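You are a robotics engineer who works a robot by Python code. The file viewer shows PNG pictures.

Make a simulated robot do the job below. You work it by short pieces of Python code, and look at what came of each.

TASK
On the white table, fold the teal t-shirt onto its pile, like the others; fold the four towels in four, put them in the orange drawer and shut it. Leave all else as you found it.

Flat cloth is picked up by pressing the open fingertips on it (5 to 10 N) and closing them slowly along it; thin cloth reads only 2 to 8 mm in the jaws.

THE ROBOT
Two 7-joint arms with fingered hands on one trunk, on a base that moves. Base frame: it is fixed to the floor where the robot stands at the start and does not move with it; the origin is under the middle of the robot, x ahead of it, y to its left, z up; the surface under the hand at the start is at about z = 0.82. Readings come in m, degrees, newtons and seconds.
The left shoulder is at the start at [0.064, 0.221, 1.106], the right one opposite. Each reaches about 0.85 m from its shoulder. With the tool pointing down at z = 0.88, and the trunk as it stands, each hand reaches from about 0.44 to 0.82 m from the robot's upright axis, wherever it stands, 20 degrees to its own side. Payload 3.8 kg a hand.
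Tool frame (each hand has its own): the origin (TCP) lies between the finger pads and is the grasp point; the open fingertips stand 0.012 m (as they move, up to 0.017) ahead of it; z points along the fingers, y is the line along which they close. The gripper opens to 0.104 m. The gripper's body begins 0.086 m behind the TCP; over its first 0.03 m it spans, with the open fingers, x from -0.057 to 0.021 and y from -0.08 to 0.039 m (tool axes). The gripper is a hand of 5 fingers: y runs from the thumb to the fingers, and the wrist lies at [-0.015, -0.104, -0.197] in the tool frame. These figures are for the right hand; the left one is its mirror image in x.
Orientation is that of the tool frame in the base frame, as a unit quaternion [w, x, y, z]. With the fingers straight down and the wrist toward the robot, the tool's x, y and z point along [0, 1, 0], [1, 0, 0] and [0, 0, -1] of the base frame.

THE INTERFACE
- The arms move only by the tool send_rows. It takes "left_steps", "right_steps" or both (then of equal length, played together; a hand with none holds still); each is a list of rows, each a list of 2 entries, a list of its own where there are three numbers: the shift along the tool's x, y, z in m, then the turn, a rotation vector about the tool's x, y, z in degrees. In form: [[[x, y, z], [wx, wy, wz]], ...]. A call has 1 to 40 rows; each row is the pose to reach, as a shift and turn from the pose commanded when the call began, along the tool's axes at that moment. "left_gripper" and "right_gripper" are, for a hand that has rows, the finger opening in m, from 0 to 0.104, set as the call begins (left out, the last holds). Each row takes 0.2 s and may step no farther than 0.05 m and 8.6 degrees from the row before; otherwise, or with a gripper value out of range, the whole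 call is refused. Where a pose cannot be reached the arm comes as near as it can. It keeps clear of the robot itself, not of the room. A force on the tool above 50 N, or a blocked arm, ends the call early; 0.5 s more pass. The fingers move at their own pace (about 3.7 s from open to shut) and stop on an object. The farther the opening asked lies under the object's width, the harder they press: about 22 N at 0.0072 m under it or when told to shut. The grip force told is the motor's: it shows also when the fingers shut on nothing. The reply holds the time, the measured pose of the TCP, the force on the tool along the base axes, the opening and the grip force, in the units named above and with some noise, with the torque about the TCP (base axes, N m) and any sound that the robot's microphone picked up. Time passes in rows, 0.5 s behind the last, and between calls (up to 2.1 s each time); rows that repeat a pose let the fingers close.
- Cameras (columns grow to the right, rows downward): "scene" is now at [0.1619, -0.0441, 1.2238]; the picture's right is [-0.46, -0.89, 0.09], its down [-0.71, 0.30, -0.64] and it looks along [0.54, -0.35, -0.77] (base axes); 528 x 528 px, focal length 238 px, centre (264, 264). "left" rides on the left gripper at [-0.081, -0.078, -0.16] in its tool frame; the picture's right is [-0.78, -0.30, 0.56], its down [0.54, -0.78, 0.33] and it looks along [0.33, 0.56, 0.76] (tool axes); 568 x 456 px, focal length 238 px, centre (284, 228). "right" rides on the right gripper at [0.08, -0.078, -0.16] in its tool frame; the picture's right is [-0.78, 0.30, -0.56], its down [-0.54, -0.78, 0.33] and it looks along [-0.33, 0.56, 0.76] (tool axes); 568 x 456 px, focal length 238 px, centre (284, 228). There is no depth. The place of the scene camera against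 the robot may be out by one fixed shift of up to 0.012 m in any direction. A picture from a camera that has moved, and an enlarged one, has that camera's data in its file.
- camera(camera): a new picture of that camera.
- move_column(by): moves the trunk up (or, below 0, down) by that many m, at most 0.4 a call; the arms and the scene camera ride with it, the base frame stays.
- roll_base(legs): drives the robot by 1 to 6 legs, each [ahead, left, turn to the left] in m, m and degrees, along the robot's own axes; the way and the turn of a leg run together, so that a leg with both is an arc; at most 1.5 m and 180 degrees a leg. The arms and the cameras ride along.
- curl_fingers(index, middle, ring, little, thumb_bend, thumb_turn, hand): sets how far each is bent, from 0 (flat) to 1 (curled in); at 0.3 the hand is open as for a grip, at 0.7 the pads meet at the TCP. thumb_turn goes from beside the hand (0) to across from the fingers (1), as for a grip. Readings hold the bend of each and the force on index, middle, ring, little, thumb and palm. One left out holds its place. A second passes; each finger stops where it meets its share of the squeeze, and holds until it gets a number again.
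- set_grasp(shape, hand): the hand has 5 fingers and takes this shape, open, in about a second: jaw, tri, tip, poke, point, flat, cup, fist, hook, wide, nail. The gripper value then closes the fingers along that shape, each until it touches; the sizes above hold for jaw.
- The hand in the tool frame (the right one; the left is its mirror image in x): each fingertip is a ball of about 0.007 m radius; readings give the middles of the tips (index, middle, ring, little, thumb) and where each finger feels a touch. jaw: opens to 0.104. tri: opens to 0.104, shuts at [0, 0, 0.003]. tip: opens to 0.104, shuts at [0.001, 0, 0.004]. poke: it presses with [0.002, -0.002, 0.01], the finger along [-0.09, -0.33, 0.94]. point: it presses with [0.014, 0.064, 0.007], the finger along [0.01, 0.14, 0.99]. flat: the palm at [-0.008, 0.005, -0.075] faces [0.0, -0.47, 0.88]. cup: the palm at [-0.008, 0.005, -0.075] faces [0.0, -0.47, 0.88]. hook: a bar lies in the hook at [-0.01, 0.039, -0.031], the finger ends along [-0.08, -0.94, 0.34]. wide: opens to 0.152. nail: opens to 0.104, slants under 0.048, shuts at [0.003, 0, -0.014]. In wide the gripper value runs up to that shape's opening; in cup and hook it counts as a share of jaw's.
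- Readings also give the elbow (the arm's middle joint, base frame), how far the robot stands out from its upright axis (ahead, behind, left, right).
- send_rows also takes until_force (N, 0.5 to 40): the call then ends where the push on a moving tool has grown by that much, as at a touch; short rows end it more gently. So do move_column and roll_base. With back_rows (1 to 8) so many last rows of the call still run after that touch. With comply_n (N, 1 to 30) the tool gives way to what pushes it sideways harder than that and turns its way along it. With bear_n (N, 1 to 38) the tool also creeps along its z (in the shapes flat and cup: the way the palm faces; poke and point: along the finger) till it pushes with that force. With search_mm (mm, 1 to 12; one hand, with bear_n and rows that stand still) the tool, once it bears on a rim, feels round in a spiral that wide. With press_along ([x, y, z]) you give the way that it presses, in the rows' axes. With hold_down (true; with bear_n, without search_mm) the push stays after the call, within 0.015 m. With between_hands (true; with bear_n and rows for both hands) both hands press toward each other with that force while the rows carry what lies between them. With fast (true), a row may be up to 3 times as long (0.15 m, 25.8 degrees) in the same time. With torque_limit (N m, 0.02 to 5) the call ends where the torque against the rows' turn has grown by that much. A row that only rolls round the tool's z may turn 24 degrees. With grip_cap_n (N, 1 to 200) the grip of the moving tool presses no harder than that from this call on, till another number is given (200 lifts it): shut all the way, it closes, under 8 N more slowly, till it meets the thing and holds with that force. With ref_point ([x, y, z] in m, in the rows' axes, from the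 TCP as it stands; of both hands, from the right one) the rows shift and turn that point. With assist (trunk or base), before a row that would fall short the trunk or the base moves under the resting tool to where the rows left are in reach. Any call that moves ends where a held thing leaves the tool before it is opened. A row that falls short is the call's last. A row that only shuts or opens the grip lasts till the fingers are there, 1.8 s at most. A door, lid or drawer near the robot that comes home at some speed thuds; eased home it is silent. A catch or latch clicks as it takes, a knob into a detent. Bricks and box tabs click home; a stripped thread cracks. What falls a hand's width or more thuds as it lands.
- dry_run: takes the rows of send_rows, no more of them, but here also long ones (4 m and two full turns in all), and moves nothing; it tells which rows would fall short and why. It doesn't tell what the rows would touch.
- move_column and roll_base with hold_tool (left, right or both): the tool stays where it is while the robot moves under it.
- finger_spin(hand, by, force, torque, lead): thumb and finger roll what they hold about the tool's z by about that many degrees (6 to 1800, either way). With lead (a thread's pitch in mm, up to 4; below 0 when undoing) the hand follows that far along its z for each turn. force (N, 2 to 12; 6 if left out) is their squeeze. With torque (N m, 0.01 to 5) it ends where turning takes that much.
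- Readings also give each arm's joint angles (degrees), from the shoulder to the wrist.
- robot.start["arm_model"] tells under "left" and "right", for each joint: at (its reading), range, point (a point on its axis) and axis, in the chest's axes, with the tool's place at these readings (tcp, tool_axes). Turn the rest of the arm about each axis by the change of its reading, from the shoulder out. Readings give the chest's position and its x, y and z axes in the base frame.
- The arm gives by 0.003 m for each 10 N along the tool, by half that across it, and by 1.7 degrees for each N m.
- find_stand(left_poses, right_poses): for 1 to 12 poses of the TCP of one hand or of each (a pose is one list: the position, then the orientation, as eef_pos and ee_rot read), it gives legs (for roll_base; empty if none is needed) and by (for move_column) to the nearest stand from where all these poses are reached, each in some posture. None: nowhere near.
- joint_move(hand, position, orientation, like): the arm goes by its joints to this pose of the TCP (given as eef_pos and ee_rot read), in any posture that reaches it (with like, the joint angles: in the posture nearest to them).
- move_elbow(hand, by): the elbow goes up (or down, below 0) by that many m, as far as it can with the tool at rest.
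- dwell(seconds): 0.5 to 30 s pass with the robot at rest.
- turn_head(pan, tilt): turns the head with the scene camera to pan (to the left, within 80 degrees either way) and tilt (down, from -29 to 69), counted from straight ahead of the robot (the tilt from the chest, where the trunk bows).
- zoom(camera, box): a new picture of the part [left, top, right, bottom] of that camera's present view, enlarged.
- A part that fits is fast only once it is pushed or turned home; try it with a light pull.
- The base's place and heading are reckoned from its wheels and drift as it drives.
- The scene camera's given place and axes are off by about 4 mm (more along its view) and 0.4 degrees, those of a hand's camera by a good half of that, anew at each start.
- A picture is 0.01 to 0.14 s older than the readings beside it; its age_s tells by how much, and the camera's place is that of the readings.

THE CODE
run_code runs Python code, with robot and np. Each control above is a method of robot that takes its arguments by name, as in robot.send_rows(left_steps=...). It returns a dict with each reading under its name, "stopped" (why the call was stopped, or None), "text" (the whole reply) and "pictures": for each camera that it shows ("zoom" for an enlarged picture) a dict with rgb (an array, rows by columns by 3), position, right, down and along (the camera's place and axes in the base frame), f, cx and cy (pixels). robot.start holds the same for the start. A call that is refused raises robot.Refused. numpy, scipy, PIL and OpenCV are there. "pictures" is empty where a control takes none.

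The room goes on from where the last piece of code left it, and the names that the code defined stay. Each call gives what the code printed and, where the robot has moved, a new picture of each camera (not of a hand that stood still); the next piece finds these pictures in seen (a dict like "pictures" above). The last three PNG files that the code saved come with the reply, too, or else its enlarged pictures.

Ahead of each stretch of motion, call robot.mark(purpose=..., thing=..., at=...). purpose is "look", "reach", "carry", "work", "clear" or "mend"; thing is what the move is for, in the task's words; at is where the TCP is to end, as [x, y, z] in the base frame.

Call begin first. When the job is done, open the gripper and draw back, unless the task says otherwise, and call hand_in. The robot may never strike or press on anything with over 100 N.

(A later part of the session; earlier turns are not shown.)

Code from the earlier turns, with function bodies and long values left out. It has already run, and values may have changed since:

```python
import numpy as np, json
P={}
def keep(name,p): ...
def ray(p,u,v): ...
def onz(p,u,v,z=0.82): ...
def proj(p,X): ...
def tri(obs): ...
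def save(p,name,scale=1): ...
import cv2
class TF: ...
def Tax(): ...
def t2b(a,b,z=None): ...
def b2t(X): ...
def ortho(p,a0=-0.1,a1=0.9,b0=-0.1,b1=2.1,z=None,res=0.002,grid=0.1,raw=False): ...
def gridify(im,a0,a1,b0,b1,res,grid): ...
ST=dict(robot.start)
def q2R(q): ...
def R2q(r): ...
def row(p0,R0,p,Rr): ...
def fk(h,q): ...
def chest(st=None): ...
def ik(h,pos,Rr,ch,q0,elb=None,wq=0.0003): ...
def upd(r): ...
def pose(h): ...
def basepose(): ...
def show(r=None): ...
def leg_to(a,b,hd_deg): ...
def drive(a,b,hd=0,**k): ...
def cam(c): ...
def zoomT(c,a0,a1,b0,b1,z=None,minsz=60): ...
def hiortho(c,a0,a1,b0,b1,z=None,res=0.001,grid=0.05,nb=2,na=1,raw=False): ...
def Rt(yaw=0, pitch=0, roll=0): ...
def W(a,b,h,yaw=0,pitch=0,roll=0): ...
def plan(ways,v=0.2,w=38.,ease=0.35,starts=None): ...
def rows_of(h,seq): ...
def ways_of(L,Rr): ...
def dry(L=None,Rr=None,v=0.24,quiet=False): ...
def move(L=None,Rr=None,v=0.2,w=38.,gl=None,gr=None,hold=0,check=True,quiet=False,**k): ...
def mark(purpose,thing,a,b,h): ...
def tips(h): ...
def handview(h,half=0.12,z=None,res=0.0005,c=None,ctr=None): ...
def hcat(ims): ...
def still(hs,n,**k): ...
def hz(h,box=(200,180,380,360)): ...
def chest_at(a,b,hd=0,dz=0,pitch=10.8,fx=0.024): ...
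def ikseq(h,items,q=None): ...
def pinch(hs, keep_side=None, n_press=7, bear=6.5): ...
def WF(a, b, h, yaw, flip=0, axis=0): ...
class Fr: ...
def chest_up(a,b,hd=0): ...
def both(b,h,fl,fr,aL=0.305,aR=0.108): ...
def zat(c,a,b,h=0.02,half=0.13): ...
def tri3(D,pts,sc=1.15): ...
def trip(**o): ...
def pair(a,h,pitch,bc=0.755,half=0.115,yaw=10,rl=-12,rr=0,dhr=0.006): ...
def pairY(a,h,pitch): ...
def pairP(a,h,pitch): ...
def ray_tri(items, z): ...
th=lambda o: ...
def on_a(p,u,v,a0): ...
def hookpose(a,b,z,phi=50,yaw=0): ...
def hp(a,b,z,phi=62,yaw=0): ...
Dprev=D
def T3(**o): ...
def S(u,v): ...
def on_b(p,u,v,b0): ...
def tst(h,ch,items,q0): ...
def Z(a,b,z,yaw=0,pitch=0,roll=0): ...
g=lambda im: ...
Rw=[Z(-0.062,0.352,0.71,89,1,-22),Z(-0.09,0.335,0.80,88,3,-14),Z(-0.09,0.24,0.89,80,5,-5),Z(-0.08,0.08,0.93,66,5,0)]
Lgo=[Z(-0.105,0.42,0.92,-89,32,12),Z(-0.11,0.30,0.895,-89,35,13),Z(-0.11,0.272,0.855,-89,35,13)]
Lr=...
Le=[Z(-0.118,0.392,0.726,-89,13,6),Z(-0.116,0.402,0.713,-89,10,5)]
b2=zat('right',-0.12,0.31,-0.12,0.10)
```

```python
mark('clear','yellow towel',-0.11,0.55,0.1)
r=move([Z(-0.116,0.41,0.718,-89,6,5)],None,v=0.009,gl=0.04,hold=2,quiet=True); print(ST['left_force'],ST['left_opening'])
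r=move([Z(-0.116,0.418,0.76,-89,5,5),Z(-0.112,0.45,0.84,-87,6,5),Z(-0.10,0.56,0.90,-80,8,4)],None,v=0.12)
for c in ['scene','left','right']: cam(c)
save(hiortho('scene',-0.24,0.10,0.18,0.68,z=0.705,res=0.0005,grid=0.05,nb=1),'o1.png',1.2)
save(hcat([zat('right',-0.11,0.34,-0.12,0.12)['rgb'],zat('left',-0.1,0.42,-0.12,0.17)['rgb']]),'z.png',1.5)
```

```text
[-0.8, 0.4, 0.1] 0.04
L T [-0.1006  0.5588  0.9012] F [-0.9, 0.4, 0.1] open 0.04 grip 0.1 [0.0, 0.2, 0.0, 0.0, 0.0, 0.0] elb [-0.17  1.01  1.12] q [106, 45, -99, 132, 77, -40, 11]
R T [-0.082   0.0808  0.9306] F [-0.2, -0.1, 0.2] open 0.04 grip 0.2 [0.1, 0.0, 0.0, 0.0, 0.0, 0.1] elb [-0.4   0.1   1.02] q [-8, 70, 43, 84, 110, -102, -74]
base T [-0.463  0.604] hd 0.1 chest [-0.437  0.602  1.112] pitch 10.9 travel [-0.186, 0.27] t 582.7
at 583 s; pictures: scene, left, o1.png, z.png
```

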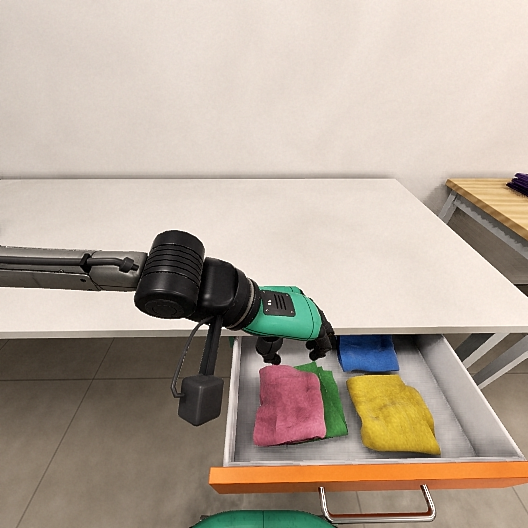

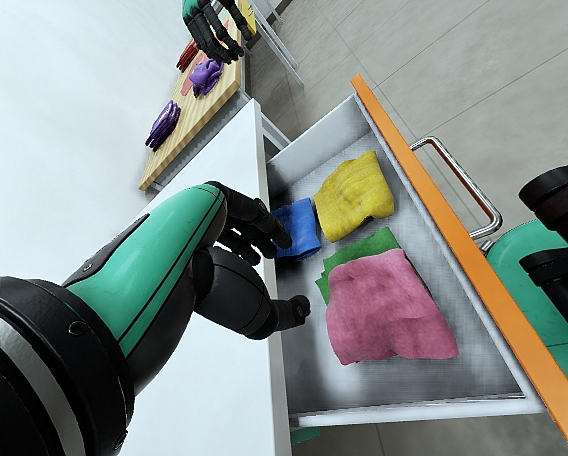

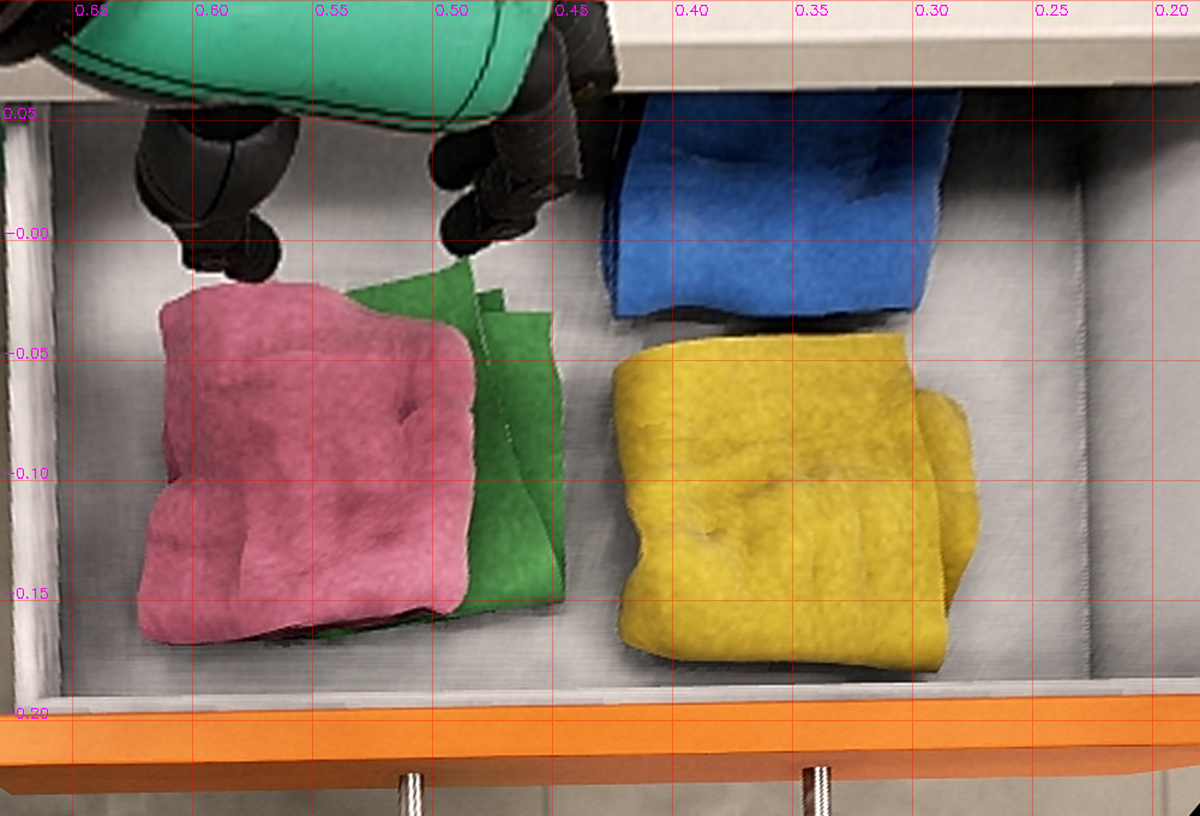

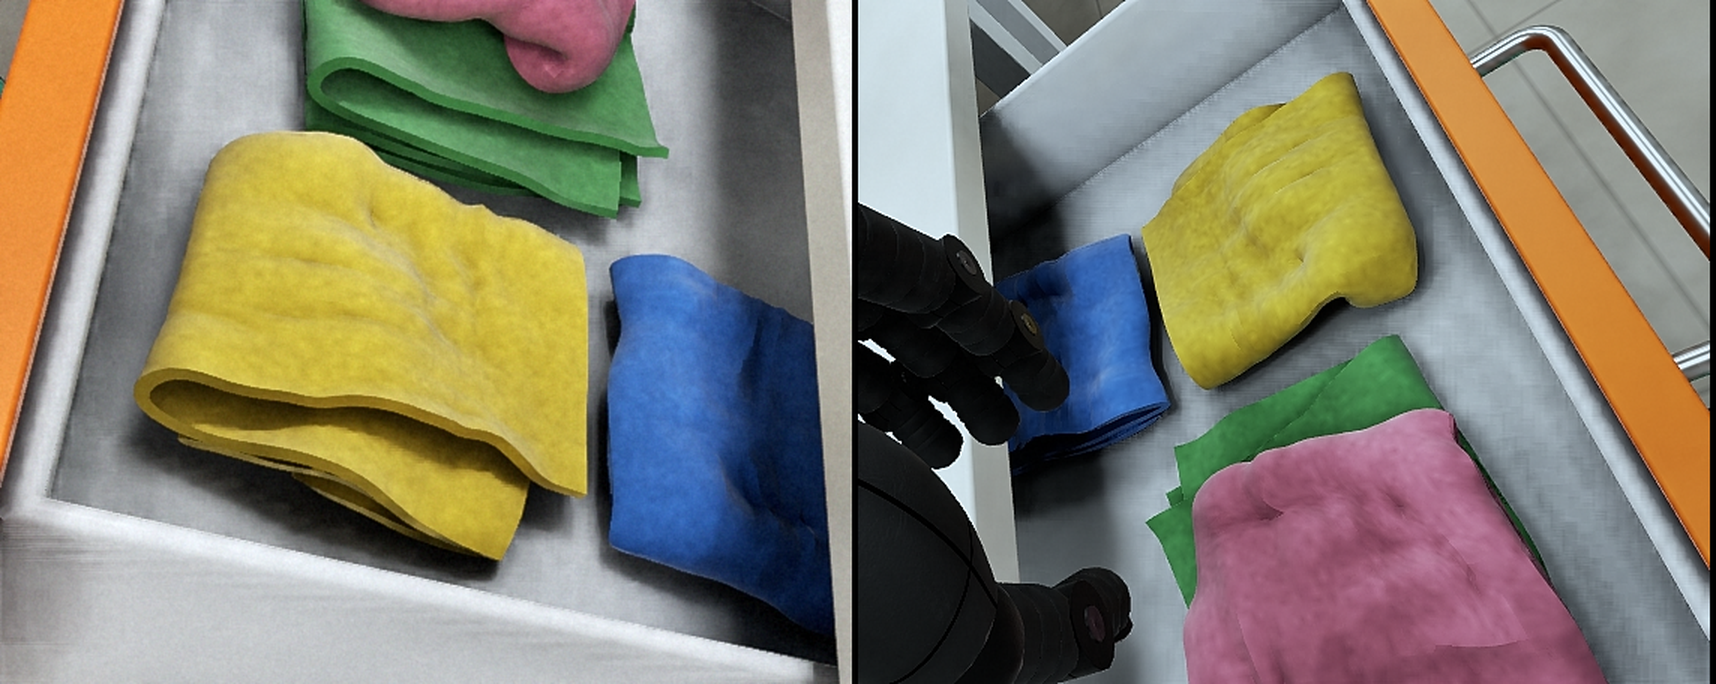

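```python
def area(c,z,col,box):
    im=hiortho(c,*box,z=z,res=0.0005,nb=1,raw=True)
    hsv=cv2.cvtColor(im,cv2.COLOR_RGB2HSV); H,S_,V=hsv[...,0].astype(int),hsv[...,1],hsv[...,2]
    m={'pink':((H>155)|(H<3))&(S_>55),'yellow':(H>18)&(H<34)&(S_>110),'blue':(H>100)&(H<120)&(S_>110)}[col]&(V>35)
    m=cv2.morphologyEx(m.astype(np.uint8),cv2.MORPH_OPEN,np.ones((5,5)))
    cs,_=cv2.findContours(m,cv2.RETR_EXTERNAL,cv2.CHAIN_APPROX_SIMPLE); cn=max(cs,key=cv2.contourArea)
    rr=cv2.minAreaRect(cn); A=cv2.contourArea(cn)*0.0005**2
    return round(A,4),round(A/0.14**2,2),np.round(np.array(rr[1])*0.0005,3).tolist(),round(cv2.contourArea(cn)/(rr[1][0]*rr[1][1]),2)
for c in ('scene','left'):
    print(c,'pink',area(c,0.722,'pink',(-0.2,0.02,0.44,0.66)),'yellow',area(c,0.71,'yellow',(-0.2,0.0,0.24,0.46)))
D={'scene':zat('scene',-0.1,0.54,-0.1,0.12),'left':zat('left',-0.1,0.54,-0.1,0.11),'right':zat('right',-0.1,0.54,-0.1,0.11)}
save(hcat([D[c]['rgb'] for c in D]),'z.png',1.15)
```

```text
scene pink (0.0168, 0.86, [0.132, 0.149], 0.85) yellow (0.0183, 0.93, [0.14, 0.15], 0.87)
left pink (0.0172, 0.88, [0.135, 0.15], 0.85) yellow (0.0185, 0.94, [0.139, 0.158], 0.84)
at 583 s; pictures: z.png
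```

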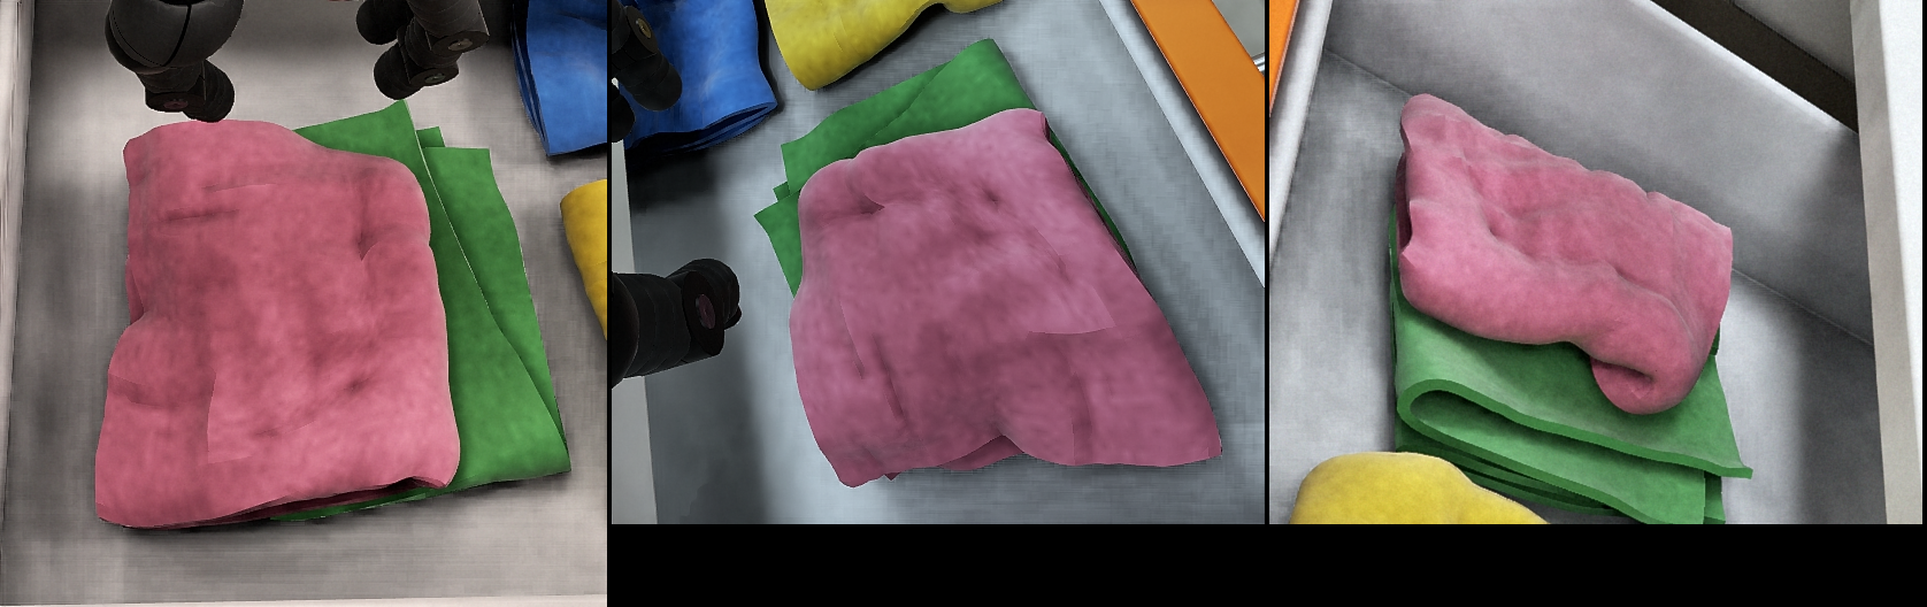

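```python
for ba,bb in [(-0.75,0.54)]:
    ch=chest_at(ba,bb)
    tst('left',ch,[('a%.2f'%a_,Z(a_,0.555,z_,yw,pt,0)) for a_,z_,yw,pt in ((-0.385,0.90,-80,8),(-0.32,0.82,-35,30),(-0.285,0.735,-6,42),(-0.14,0.735,-6,42),(-0.022,0.735,-6,42))],ST['left_joint angles'])
Rr_=Rt(-6,42); o=t2b(0,0,0)
for v in ST['left_fingertips']+[[0,0.06,-0.045],[0,0.045,-0.018]]: print((b2t(o+Rr_.apply(v))).round(3))
```

```text
l a-0.39 [103.  58. -97. 133.  93. -41.  -8.] err 0.0 0.0 elb [-0.51  0.99  1.11]
  l a-0.32 [ 48.  56. -75. 136.  -8. -46.  67.] err 0.0 0.0 elb [-0.57  0.99  0.96]
  l a-0.28 [ 35.  35. -81. 113. -51. -71.  93.] err 0.0 0.0 elb [-0.58  0.9   0.87]
  l a-0.14 [ 48.  26. -74.  90. -41. -55.  95.] err 0.0 0.0 elb [-0.52  0.86  0.89]
  l a-0.02 [ 59.  12. -72.  59. -41. -38. 101.] err 0.0 0.0 elb [-0.46  0.8   0.92]
[ 0.022 -0.008  0.015]
[0.023 0.008 0.015]
[0.024 0.025 0.019]
[0.017 0.041 0.028]
[-0.019  0.002 -0.021]
[ 0.014 -0.002  0.074]
[ 0.021 -0.002  0.043]
at 583 s; pictures: none, as the robot has not moved
```

```python
mark('reach','orange drawer',-0.285,0.555,-0.092)
r=drive(-0.75,0.55)
for c in ['scene','left','right']: cam(c)
D={'scene':zat('scene',-0.24,0.5,-0.08,0.2),'left':zat('left',-0.24,0.5,-0.08,0.16)}
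save(hcat([D[c]['rgb'] for c in D]),'z.png',1.15)
```

```text
L T [-0.3934  0.5021  0.9025] F [-1.0, 0.4, 0.4] open 0.04 grip 0.0 [0.0, 0.0, 0.0, 0.1, 0.0, 0.0] elb [-0.46  0.95  1.12] q [106, 45, -99, 132, 77, -40, 11]
R T [-0.3775  0.0241  0.9316] F [-0.3, 0.2, 0.1] open 0.04 grip 0.1 [0.0, 0.0, 0.0, 0.0, 0.1, 0.1] elb [-0.69  0.05  1.02] q [-8, 70, 43, 84, 110, -102, -74]
base T [-0.75   0.547] hd -0.4 chest [-0.73   0.548  1.112] pitch 10.7 travel [-0.187, 0.27] t 584.6
at 585 s; pictures: scene, right, left, z.png
```

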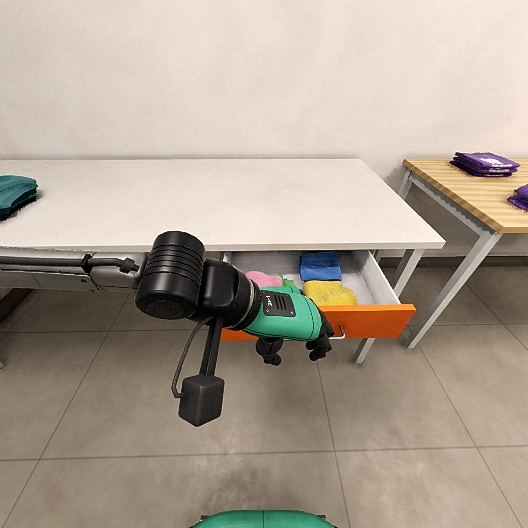

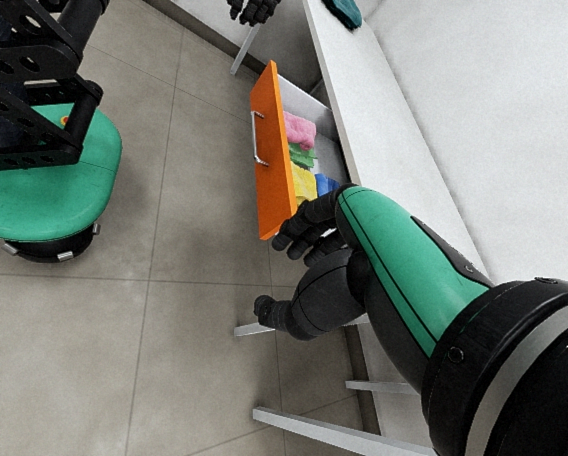

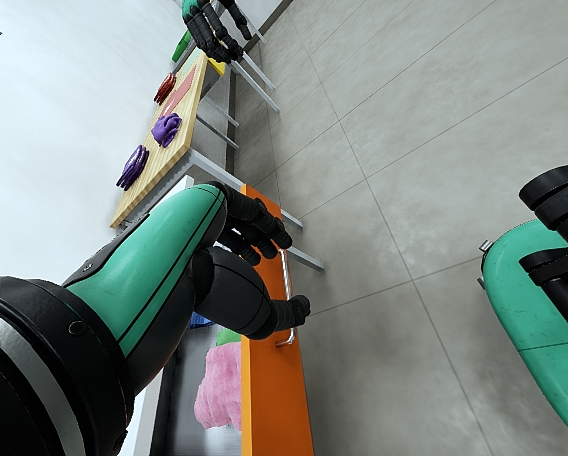

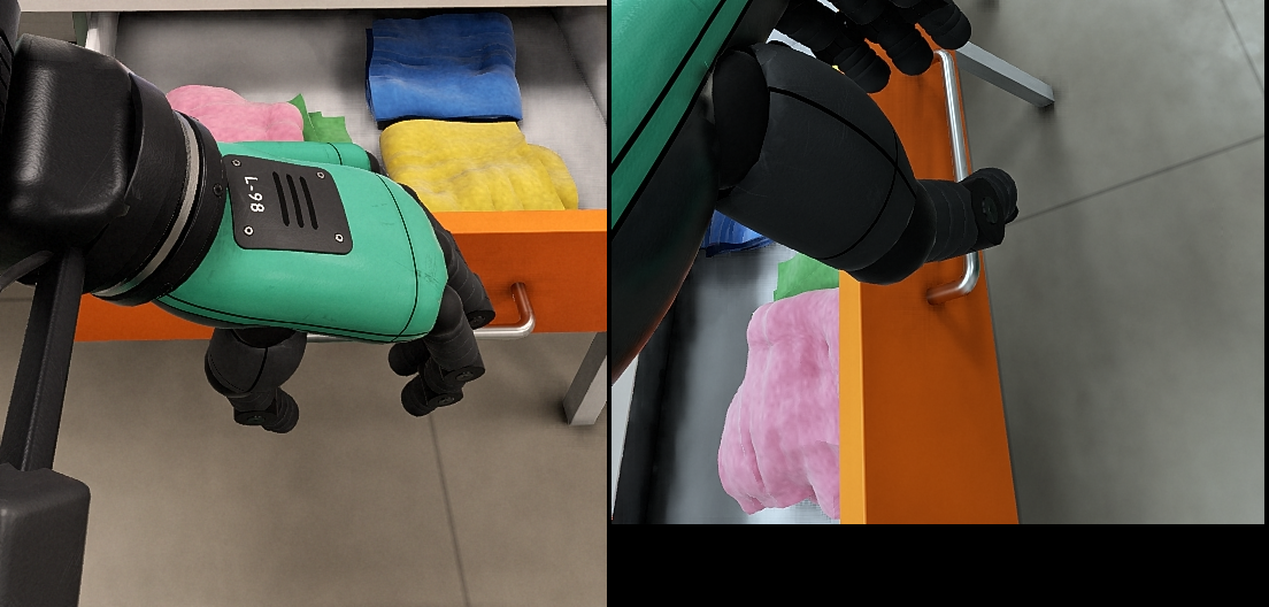

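```python
post=b2t(onz(D['left'],(932-612)/1.15,296/1.15,0.7255)); print('left post',post.round(4))
print('top outer edge',b2t(onz(D['left'],(866-612)/1.15,450/1.15,0.782)).round(4))
PB=post[1]+0.042; AF=post[0]
Lw=[Z(-0.35,0.53,0.85,-48,22,2),Z(-0.305,PB,0.76,-14,42,0),Z(AF-0.05,PB,0.728,-6,46,0)]
print(dry(Lw+[Z(-0.02,PB,0.728,-6,46,0)],None))
```

```text
left post [-0.2198  0.5133  0.7255]
top outer edge [-0.2187  0.5873  0.782 ]
DRY 17 every row is in reach
True
at 585 s; pictures: scene
```

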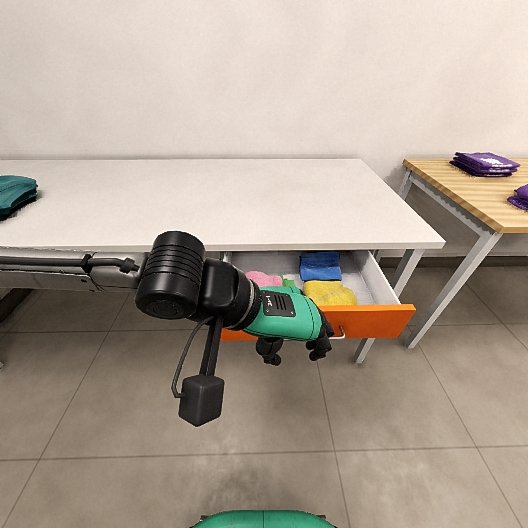

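```python
r=move(Lw,None,v=0.16,quiet=True)
mark('work','orange drawer',-0.021,PB,-0.092)
r=move([Z(-0.042,PB,0.728,-6,46,0)],None,v=0.07)
print(tips('left').round(4), r.get('left_touch'))
save(zat('scene',-0.03,0.45,-0.08,0.3),'z.png',1.5)
```

```text
L T [-0.0454  0.5564  0.7266] F [-9.5, 6.9, -1.9] open 0.04 grip 0.1 [0.0, 10.2, 0.0, 0.1, 0.1, 0.0] elb [-0.46  0.81  0.92] q [61, 14, -84, 62, -44, -47, 114]
R T [-0.3745  0.025   0.931 ] F [-0.3, -0.1, 0.3] open 0.04 grip 0.0 [0.0, 0.0, 0.0, 0.0, 0.0, 0.0] elb [-0.69  0.05  1.02] q [-8, 70, 43, 84, 110, -102, -74]
base T [-0.75   0.547] hd -0.4 chest [-0.727  0.549  1.112] pitch 10.9 travel [-0.187, 0.27] t 591.7
[[-0.0249  0.5487  0.7431]
 [-0.0232  0.5649  0.7432]
 [-0.0231  0.5813  0.7471]
 [-0.0305  0.5975  0.7552]
 [-0.0626  0.5576  0.7039]] [None, [0.0122, 0.0458, -0.0017], None, None, None]
at 592 s; pictures: scene, left, z.png
```

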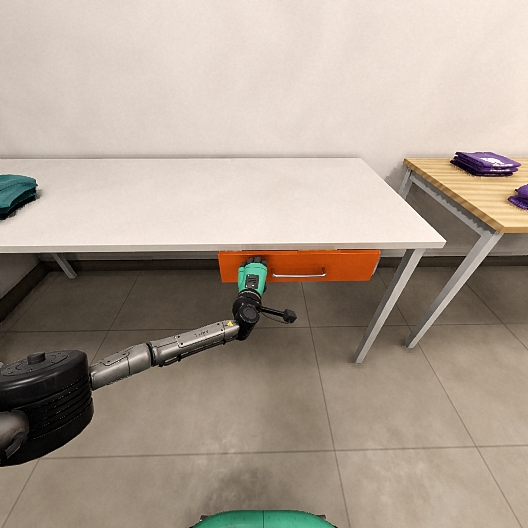

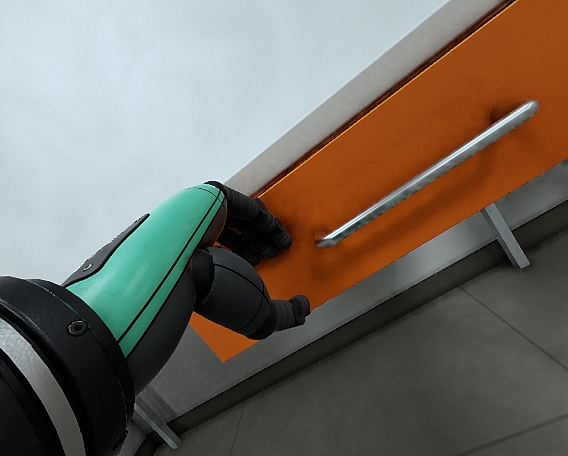

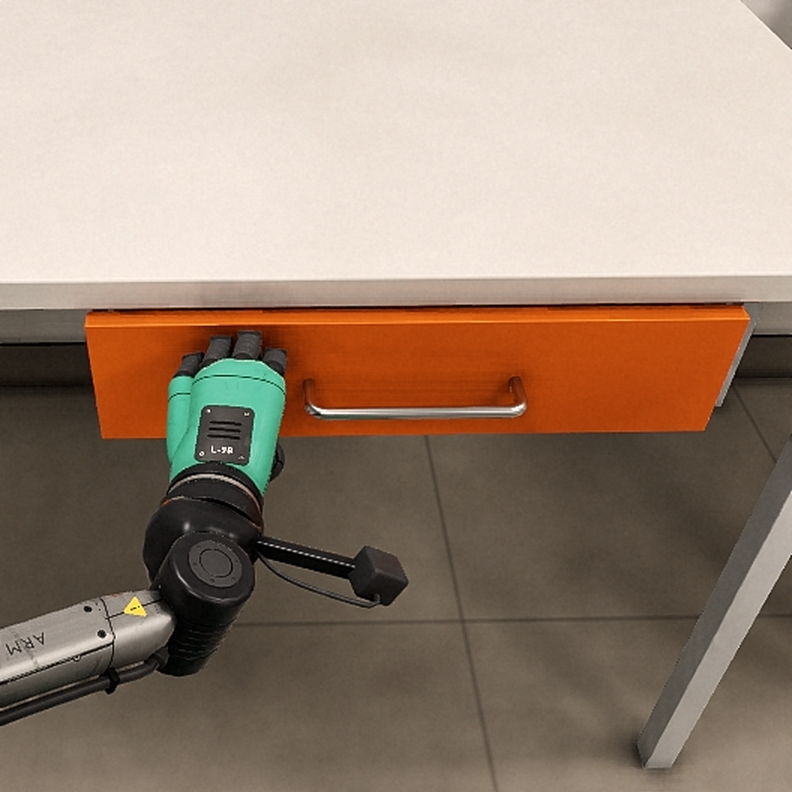

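```python
r=move([Z(-0.01,PB+0.001,0.7266,-6,46,0)],None,v=0.012,until_force=10)
print(r['text'].split('\n')[0]); print(tips('left').round(4), r.get('left_touch'))
print([l for l in r['text'].split('\n') if 'sound' in l])
```

```text
STOPPED: stopped in row 10 (left hand): the force on the tool changed by as much as was asked; the commanded pose now lies on the row's line, as far along as the tool got
L T [-0.0294  0.554   0.7285] F [-6.5, 3.4, -0.3] open 0.04 grip 0.0 [0.0, 6.3, 0.0, 0.1, 0.0, 0.0] elb [-0.46  0.8   0.92] q [62, 12, -84, 57, -45, -44, 115]
R T [-0.3748  0.0249  0.9309] F [0.0, 0.0, 0.3] open 0.04 grip 0.1 [0.0, 0.0, 0.0, 0.0, 0.1, 0.0] elb [-0.69  0.05  1.02] q [-8, 70, 43, 84, 110, -102, -74]
base T [-0.75   0.547] hd -0.4 chest [-0.727  0.548  1.112] pitch 10.9 travel [-0.187, 0.27] t 594.2
time_s: 594.2
[[-0.009   0.5461  0.745 ]
 [-0.006   0.5622  0.7456]
 [-0.0069  0.5786  0.7492]
 [-0.0142  0.5948  0.7574]
 [-0.0465  0.5554  0.7058]] [None, [0.012, 0.046, -0.0014], None, None, None]
[]
at 594 s; pictures: scene, left
```

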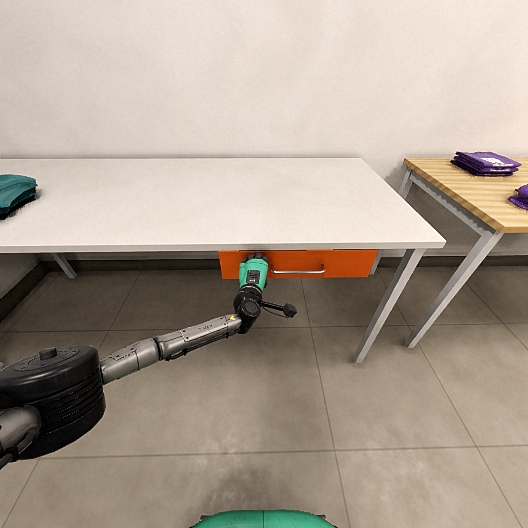

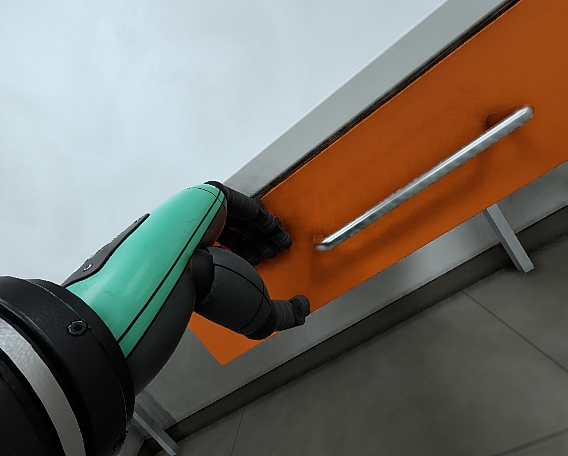

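```python
for c in ['scene','left','right']: cam(c)
s3=zat('scene',0.0,0.40,-0.06,0.14); s4=zat('right',0.0,0.25,-0.06,0.14)
save(hcat([s3['rgb'],Dprev['scene']['rgb'],s4['rgb']]),'z.png',1.15)
def prof(p,b0,a0):
    # brightness/colour profile down the front plane a=a0
    zs=np.arange(0.86,0.64,-0.0005); out=[]
    for z in zs:
        u,v=proj(p,t2b(a0,b0,z)); out.append(p['rgb'][int(round(min(max(v,0),p['rgb'].shape[0]-1))),int(round(u))])
    out=np.array(out,float); org=(out[:,0]-out[:,2])>70
    g=out.mean(1); k=np.argmin(np.diff(g[:110]))
    return dict(table_top=round(zs[k],4),orange_top=round(zs[org][0],4),orange_bottom=round(zs[org][-1],4))
print('now ',prof(s3,0.32,0.008),b2t(s3['position']).round(3)); print('then',prof(Dprev['scene'],0.335,0.008),b2t(Dprev['scene']['position']).round(3))
```

```text
now  {'table_top': np.float64(0.822), 'orange_top': np.float64(0.796), 'orange_bottom': np.float64(0.6795)} [-0.568  0.548  1.237]
then {'table_top': np.float64(0.8185), 'orange_top': np.float64(0.792), 'orange_bottom': np.float64(0.675)} [-0.516  0.596  1.236]
at 594 s; pictures: z.png
```

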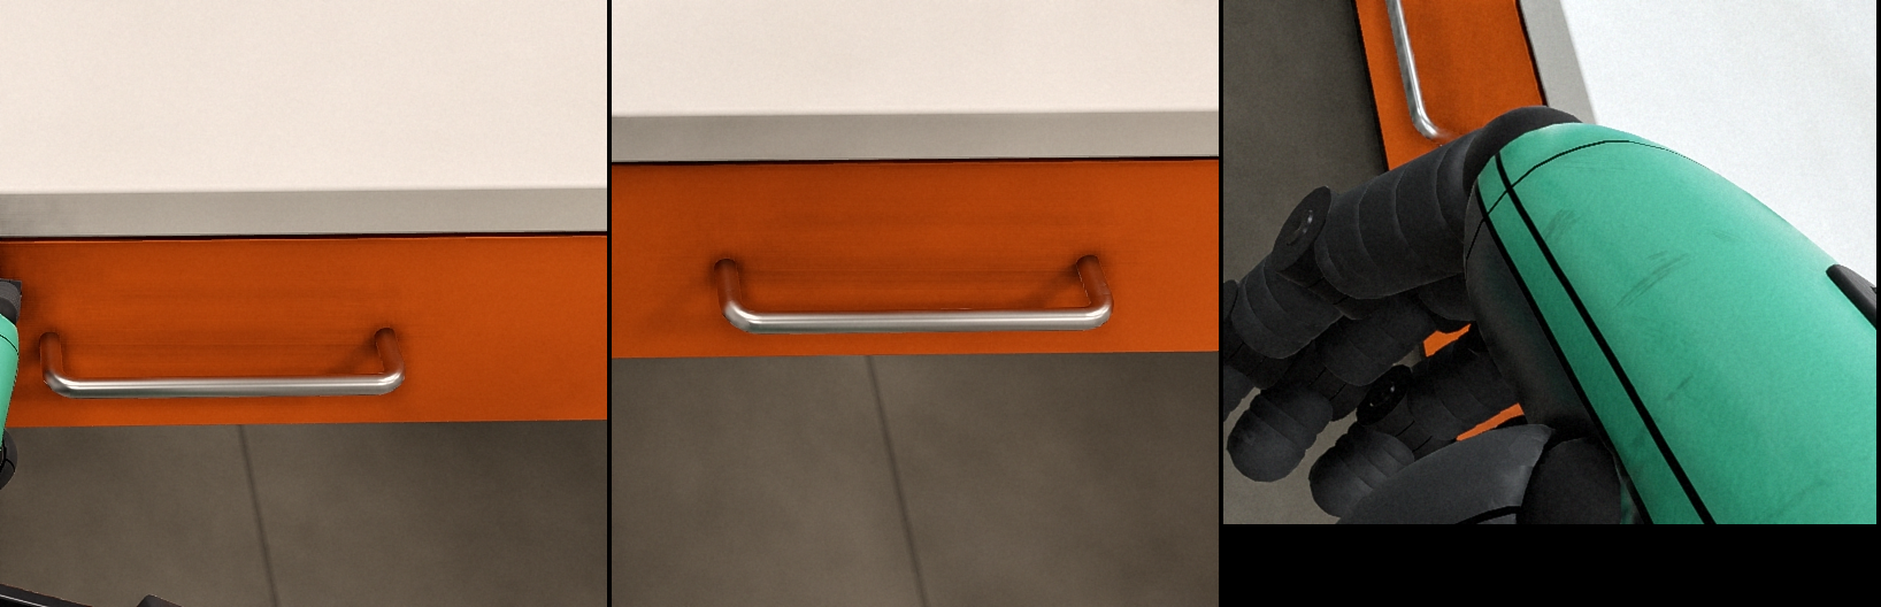

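```python
mark('clear','orange drawer',-0.22,0.68,0.02)
r=move([Z(-0.10,0.56,0.735,-6,44,0),Z(-0.22,0.68,0.84,-12,22,0)],None,v=0.16,gl=0.08)
for c in ['scene','left','right']: cam(c)
s3=zat('scene',0.0,0.40,-0.06,0.14); print(prof(s3,0.32,0.008))
p1=robot.zoom(camera='scene',box=[0,150,90,240])['pictures']['zoom']; p2=zat('right',0.21,1.56,0.04,0.35)
save(hcat([s3['rgb'],p1['rgb'],p2['rgb']]),'z.png',1.15)
save(P['pile_done'],'pile.png',1.2)
```

```text
L T [-0.2169  0.6808  0.8417] F [-0.4, 0.2, 0.0] open 0.0814 grip 0.1 [0.0, 0.1, 0.2, 0.1, 0.0, 0.0] elb [-0.54  1.01  1.03] q [70, 62, -79, 127, 14, -56, 73]
R T [-0.3738  0.0248  0.9305] F [-0.2, 0.0, 0.3] open 0.04 grip 0.1 [0.1, 0.1, 0.1, 0.1, 0.0, 0.1] elb [-0.69  0.05  1.02] q [-8, 70, 43, 84, 110, -102, -74]
base T [-0.75   0.547] hd -0.4 chest [-0.726  0.549  1.112] pitch 10.9 travel [-0.187, 0.27] t 596.9
{'table_top': np.float64(0.822), 'orange_top': np.float64(0.796), 'orange_bottom': np.float64(0.6795)}
at 597 s; pictures: scene, left, z.png, pile.png
```

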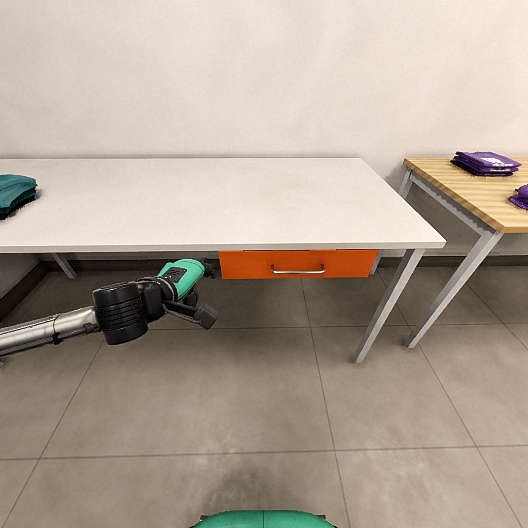

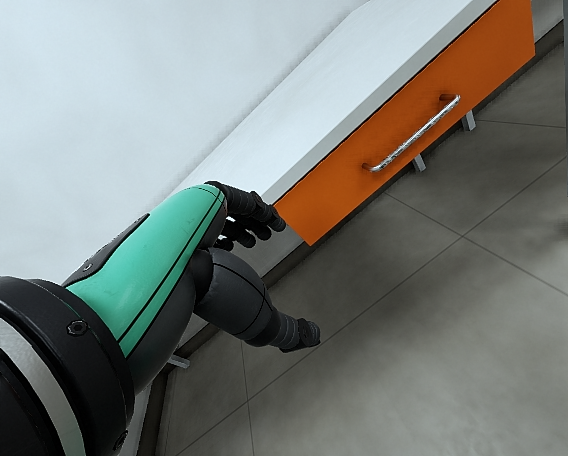

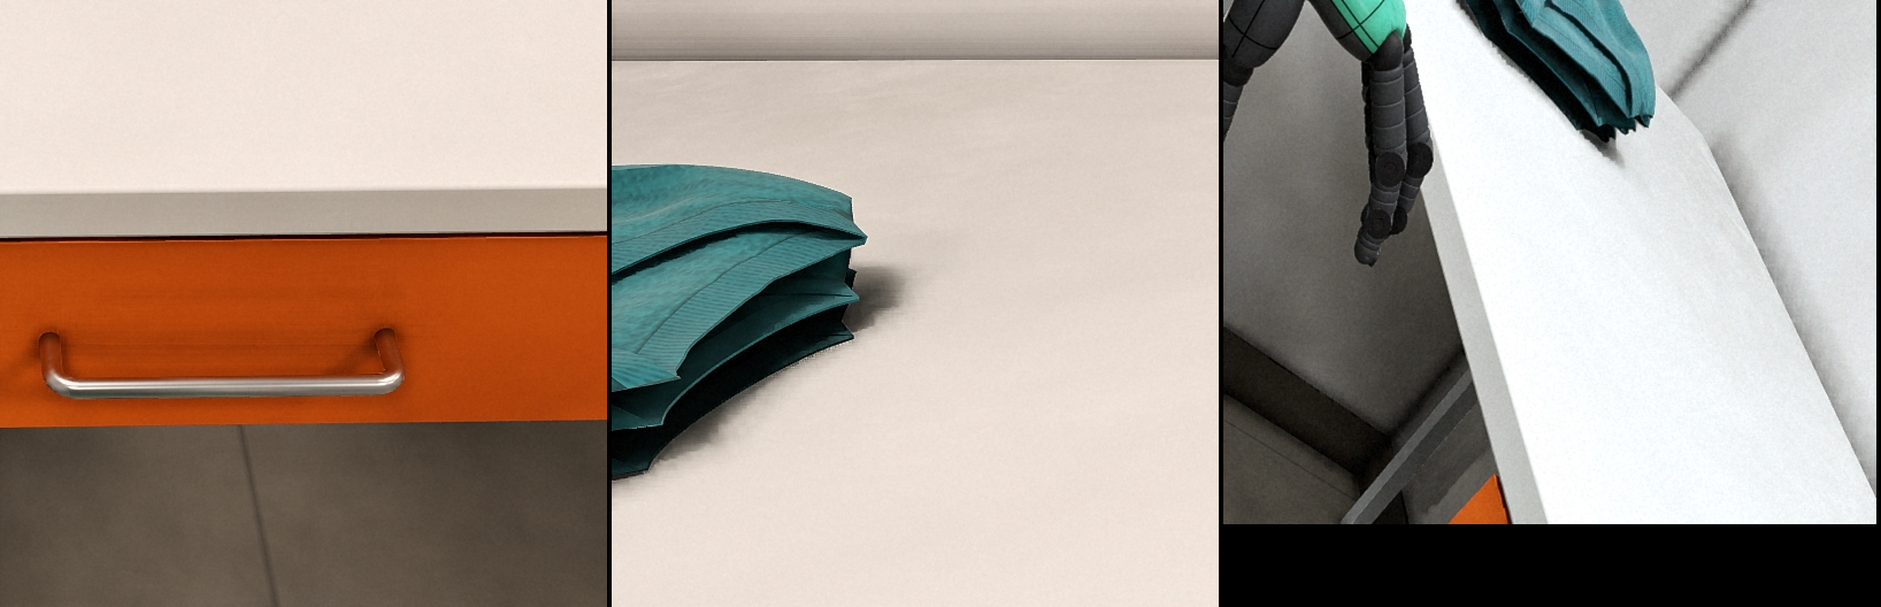

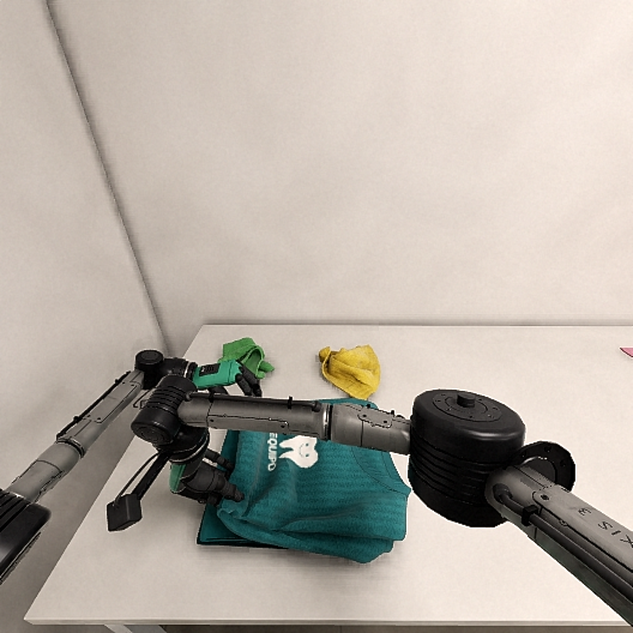

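Request:
hand_in()

```text
Handed in.
```

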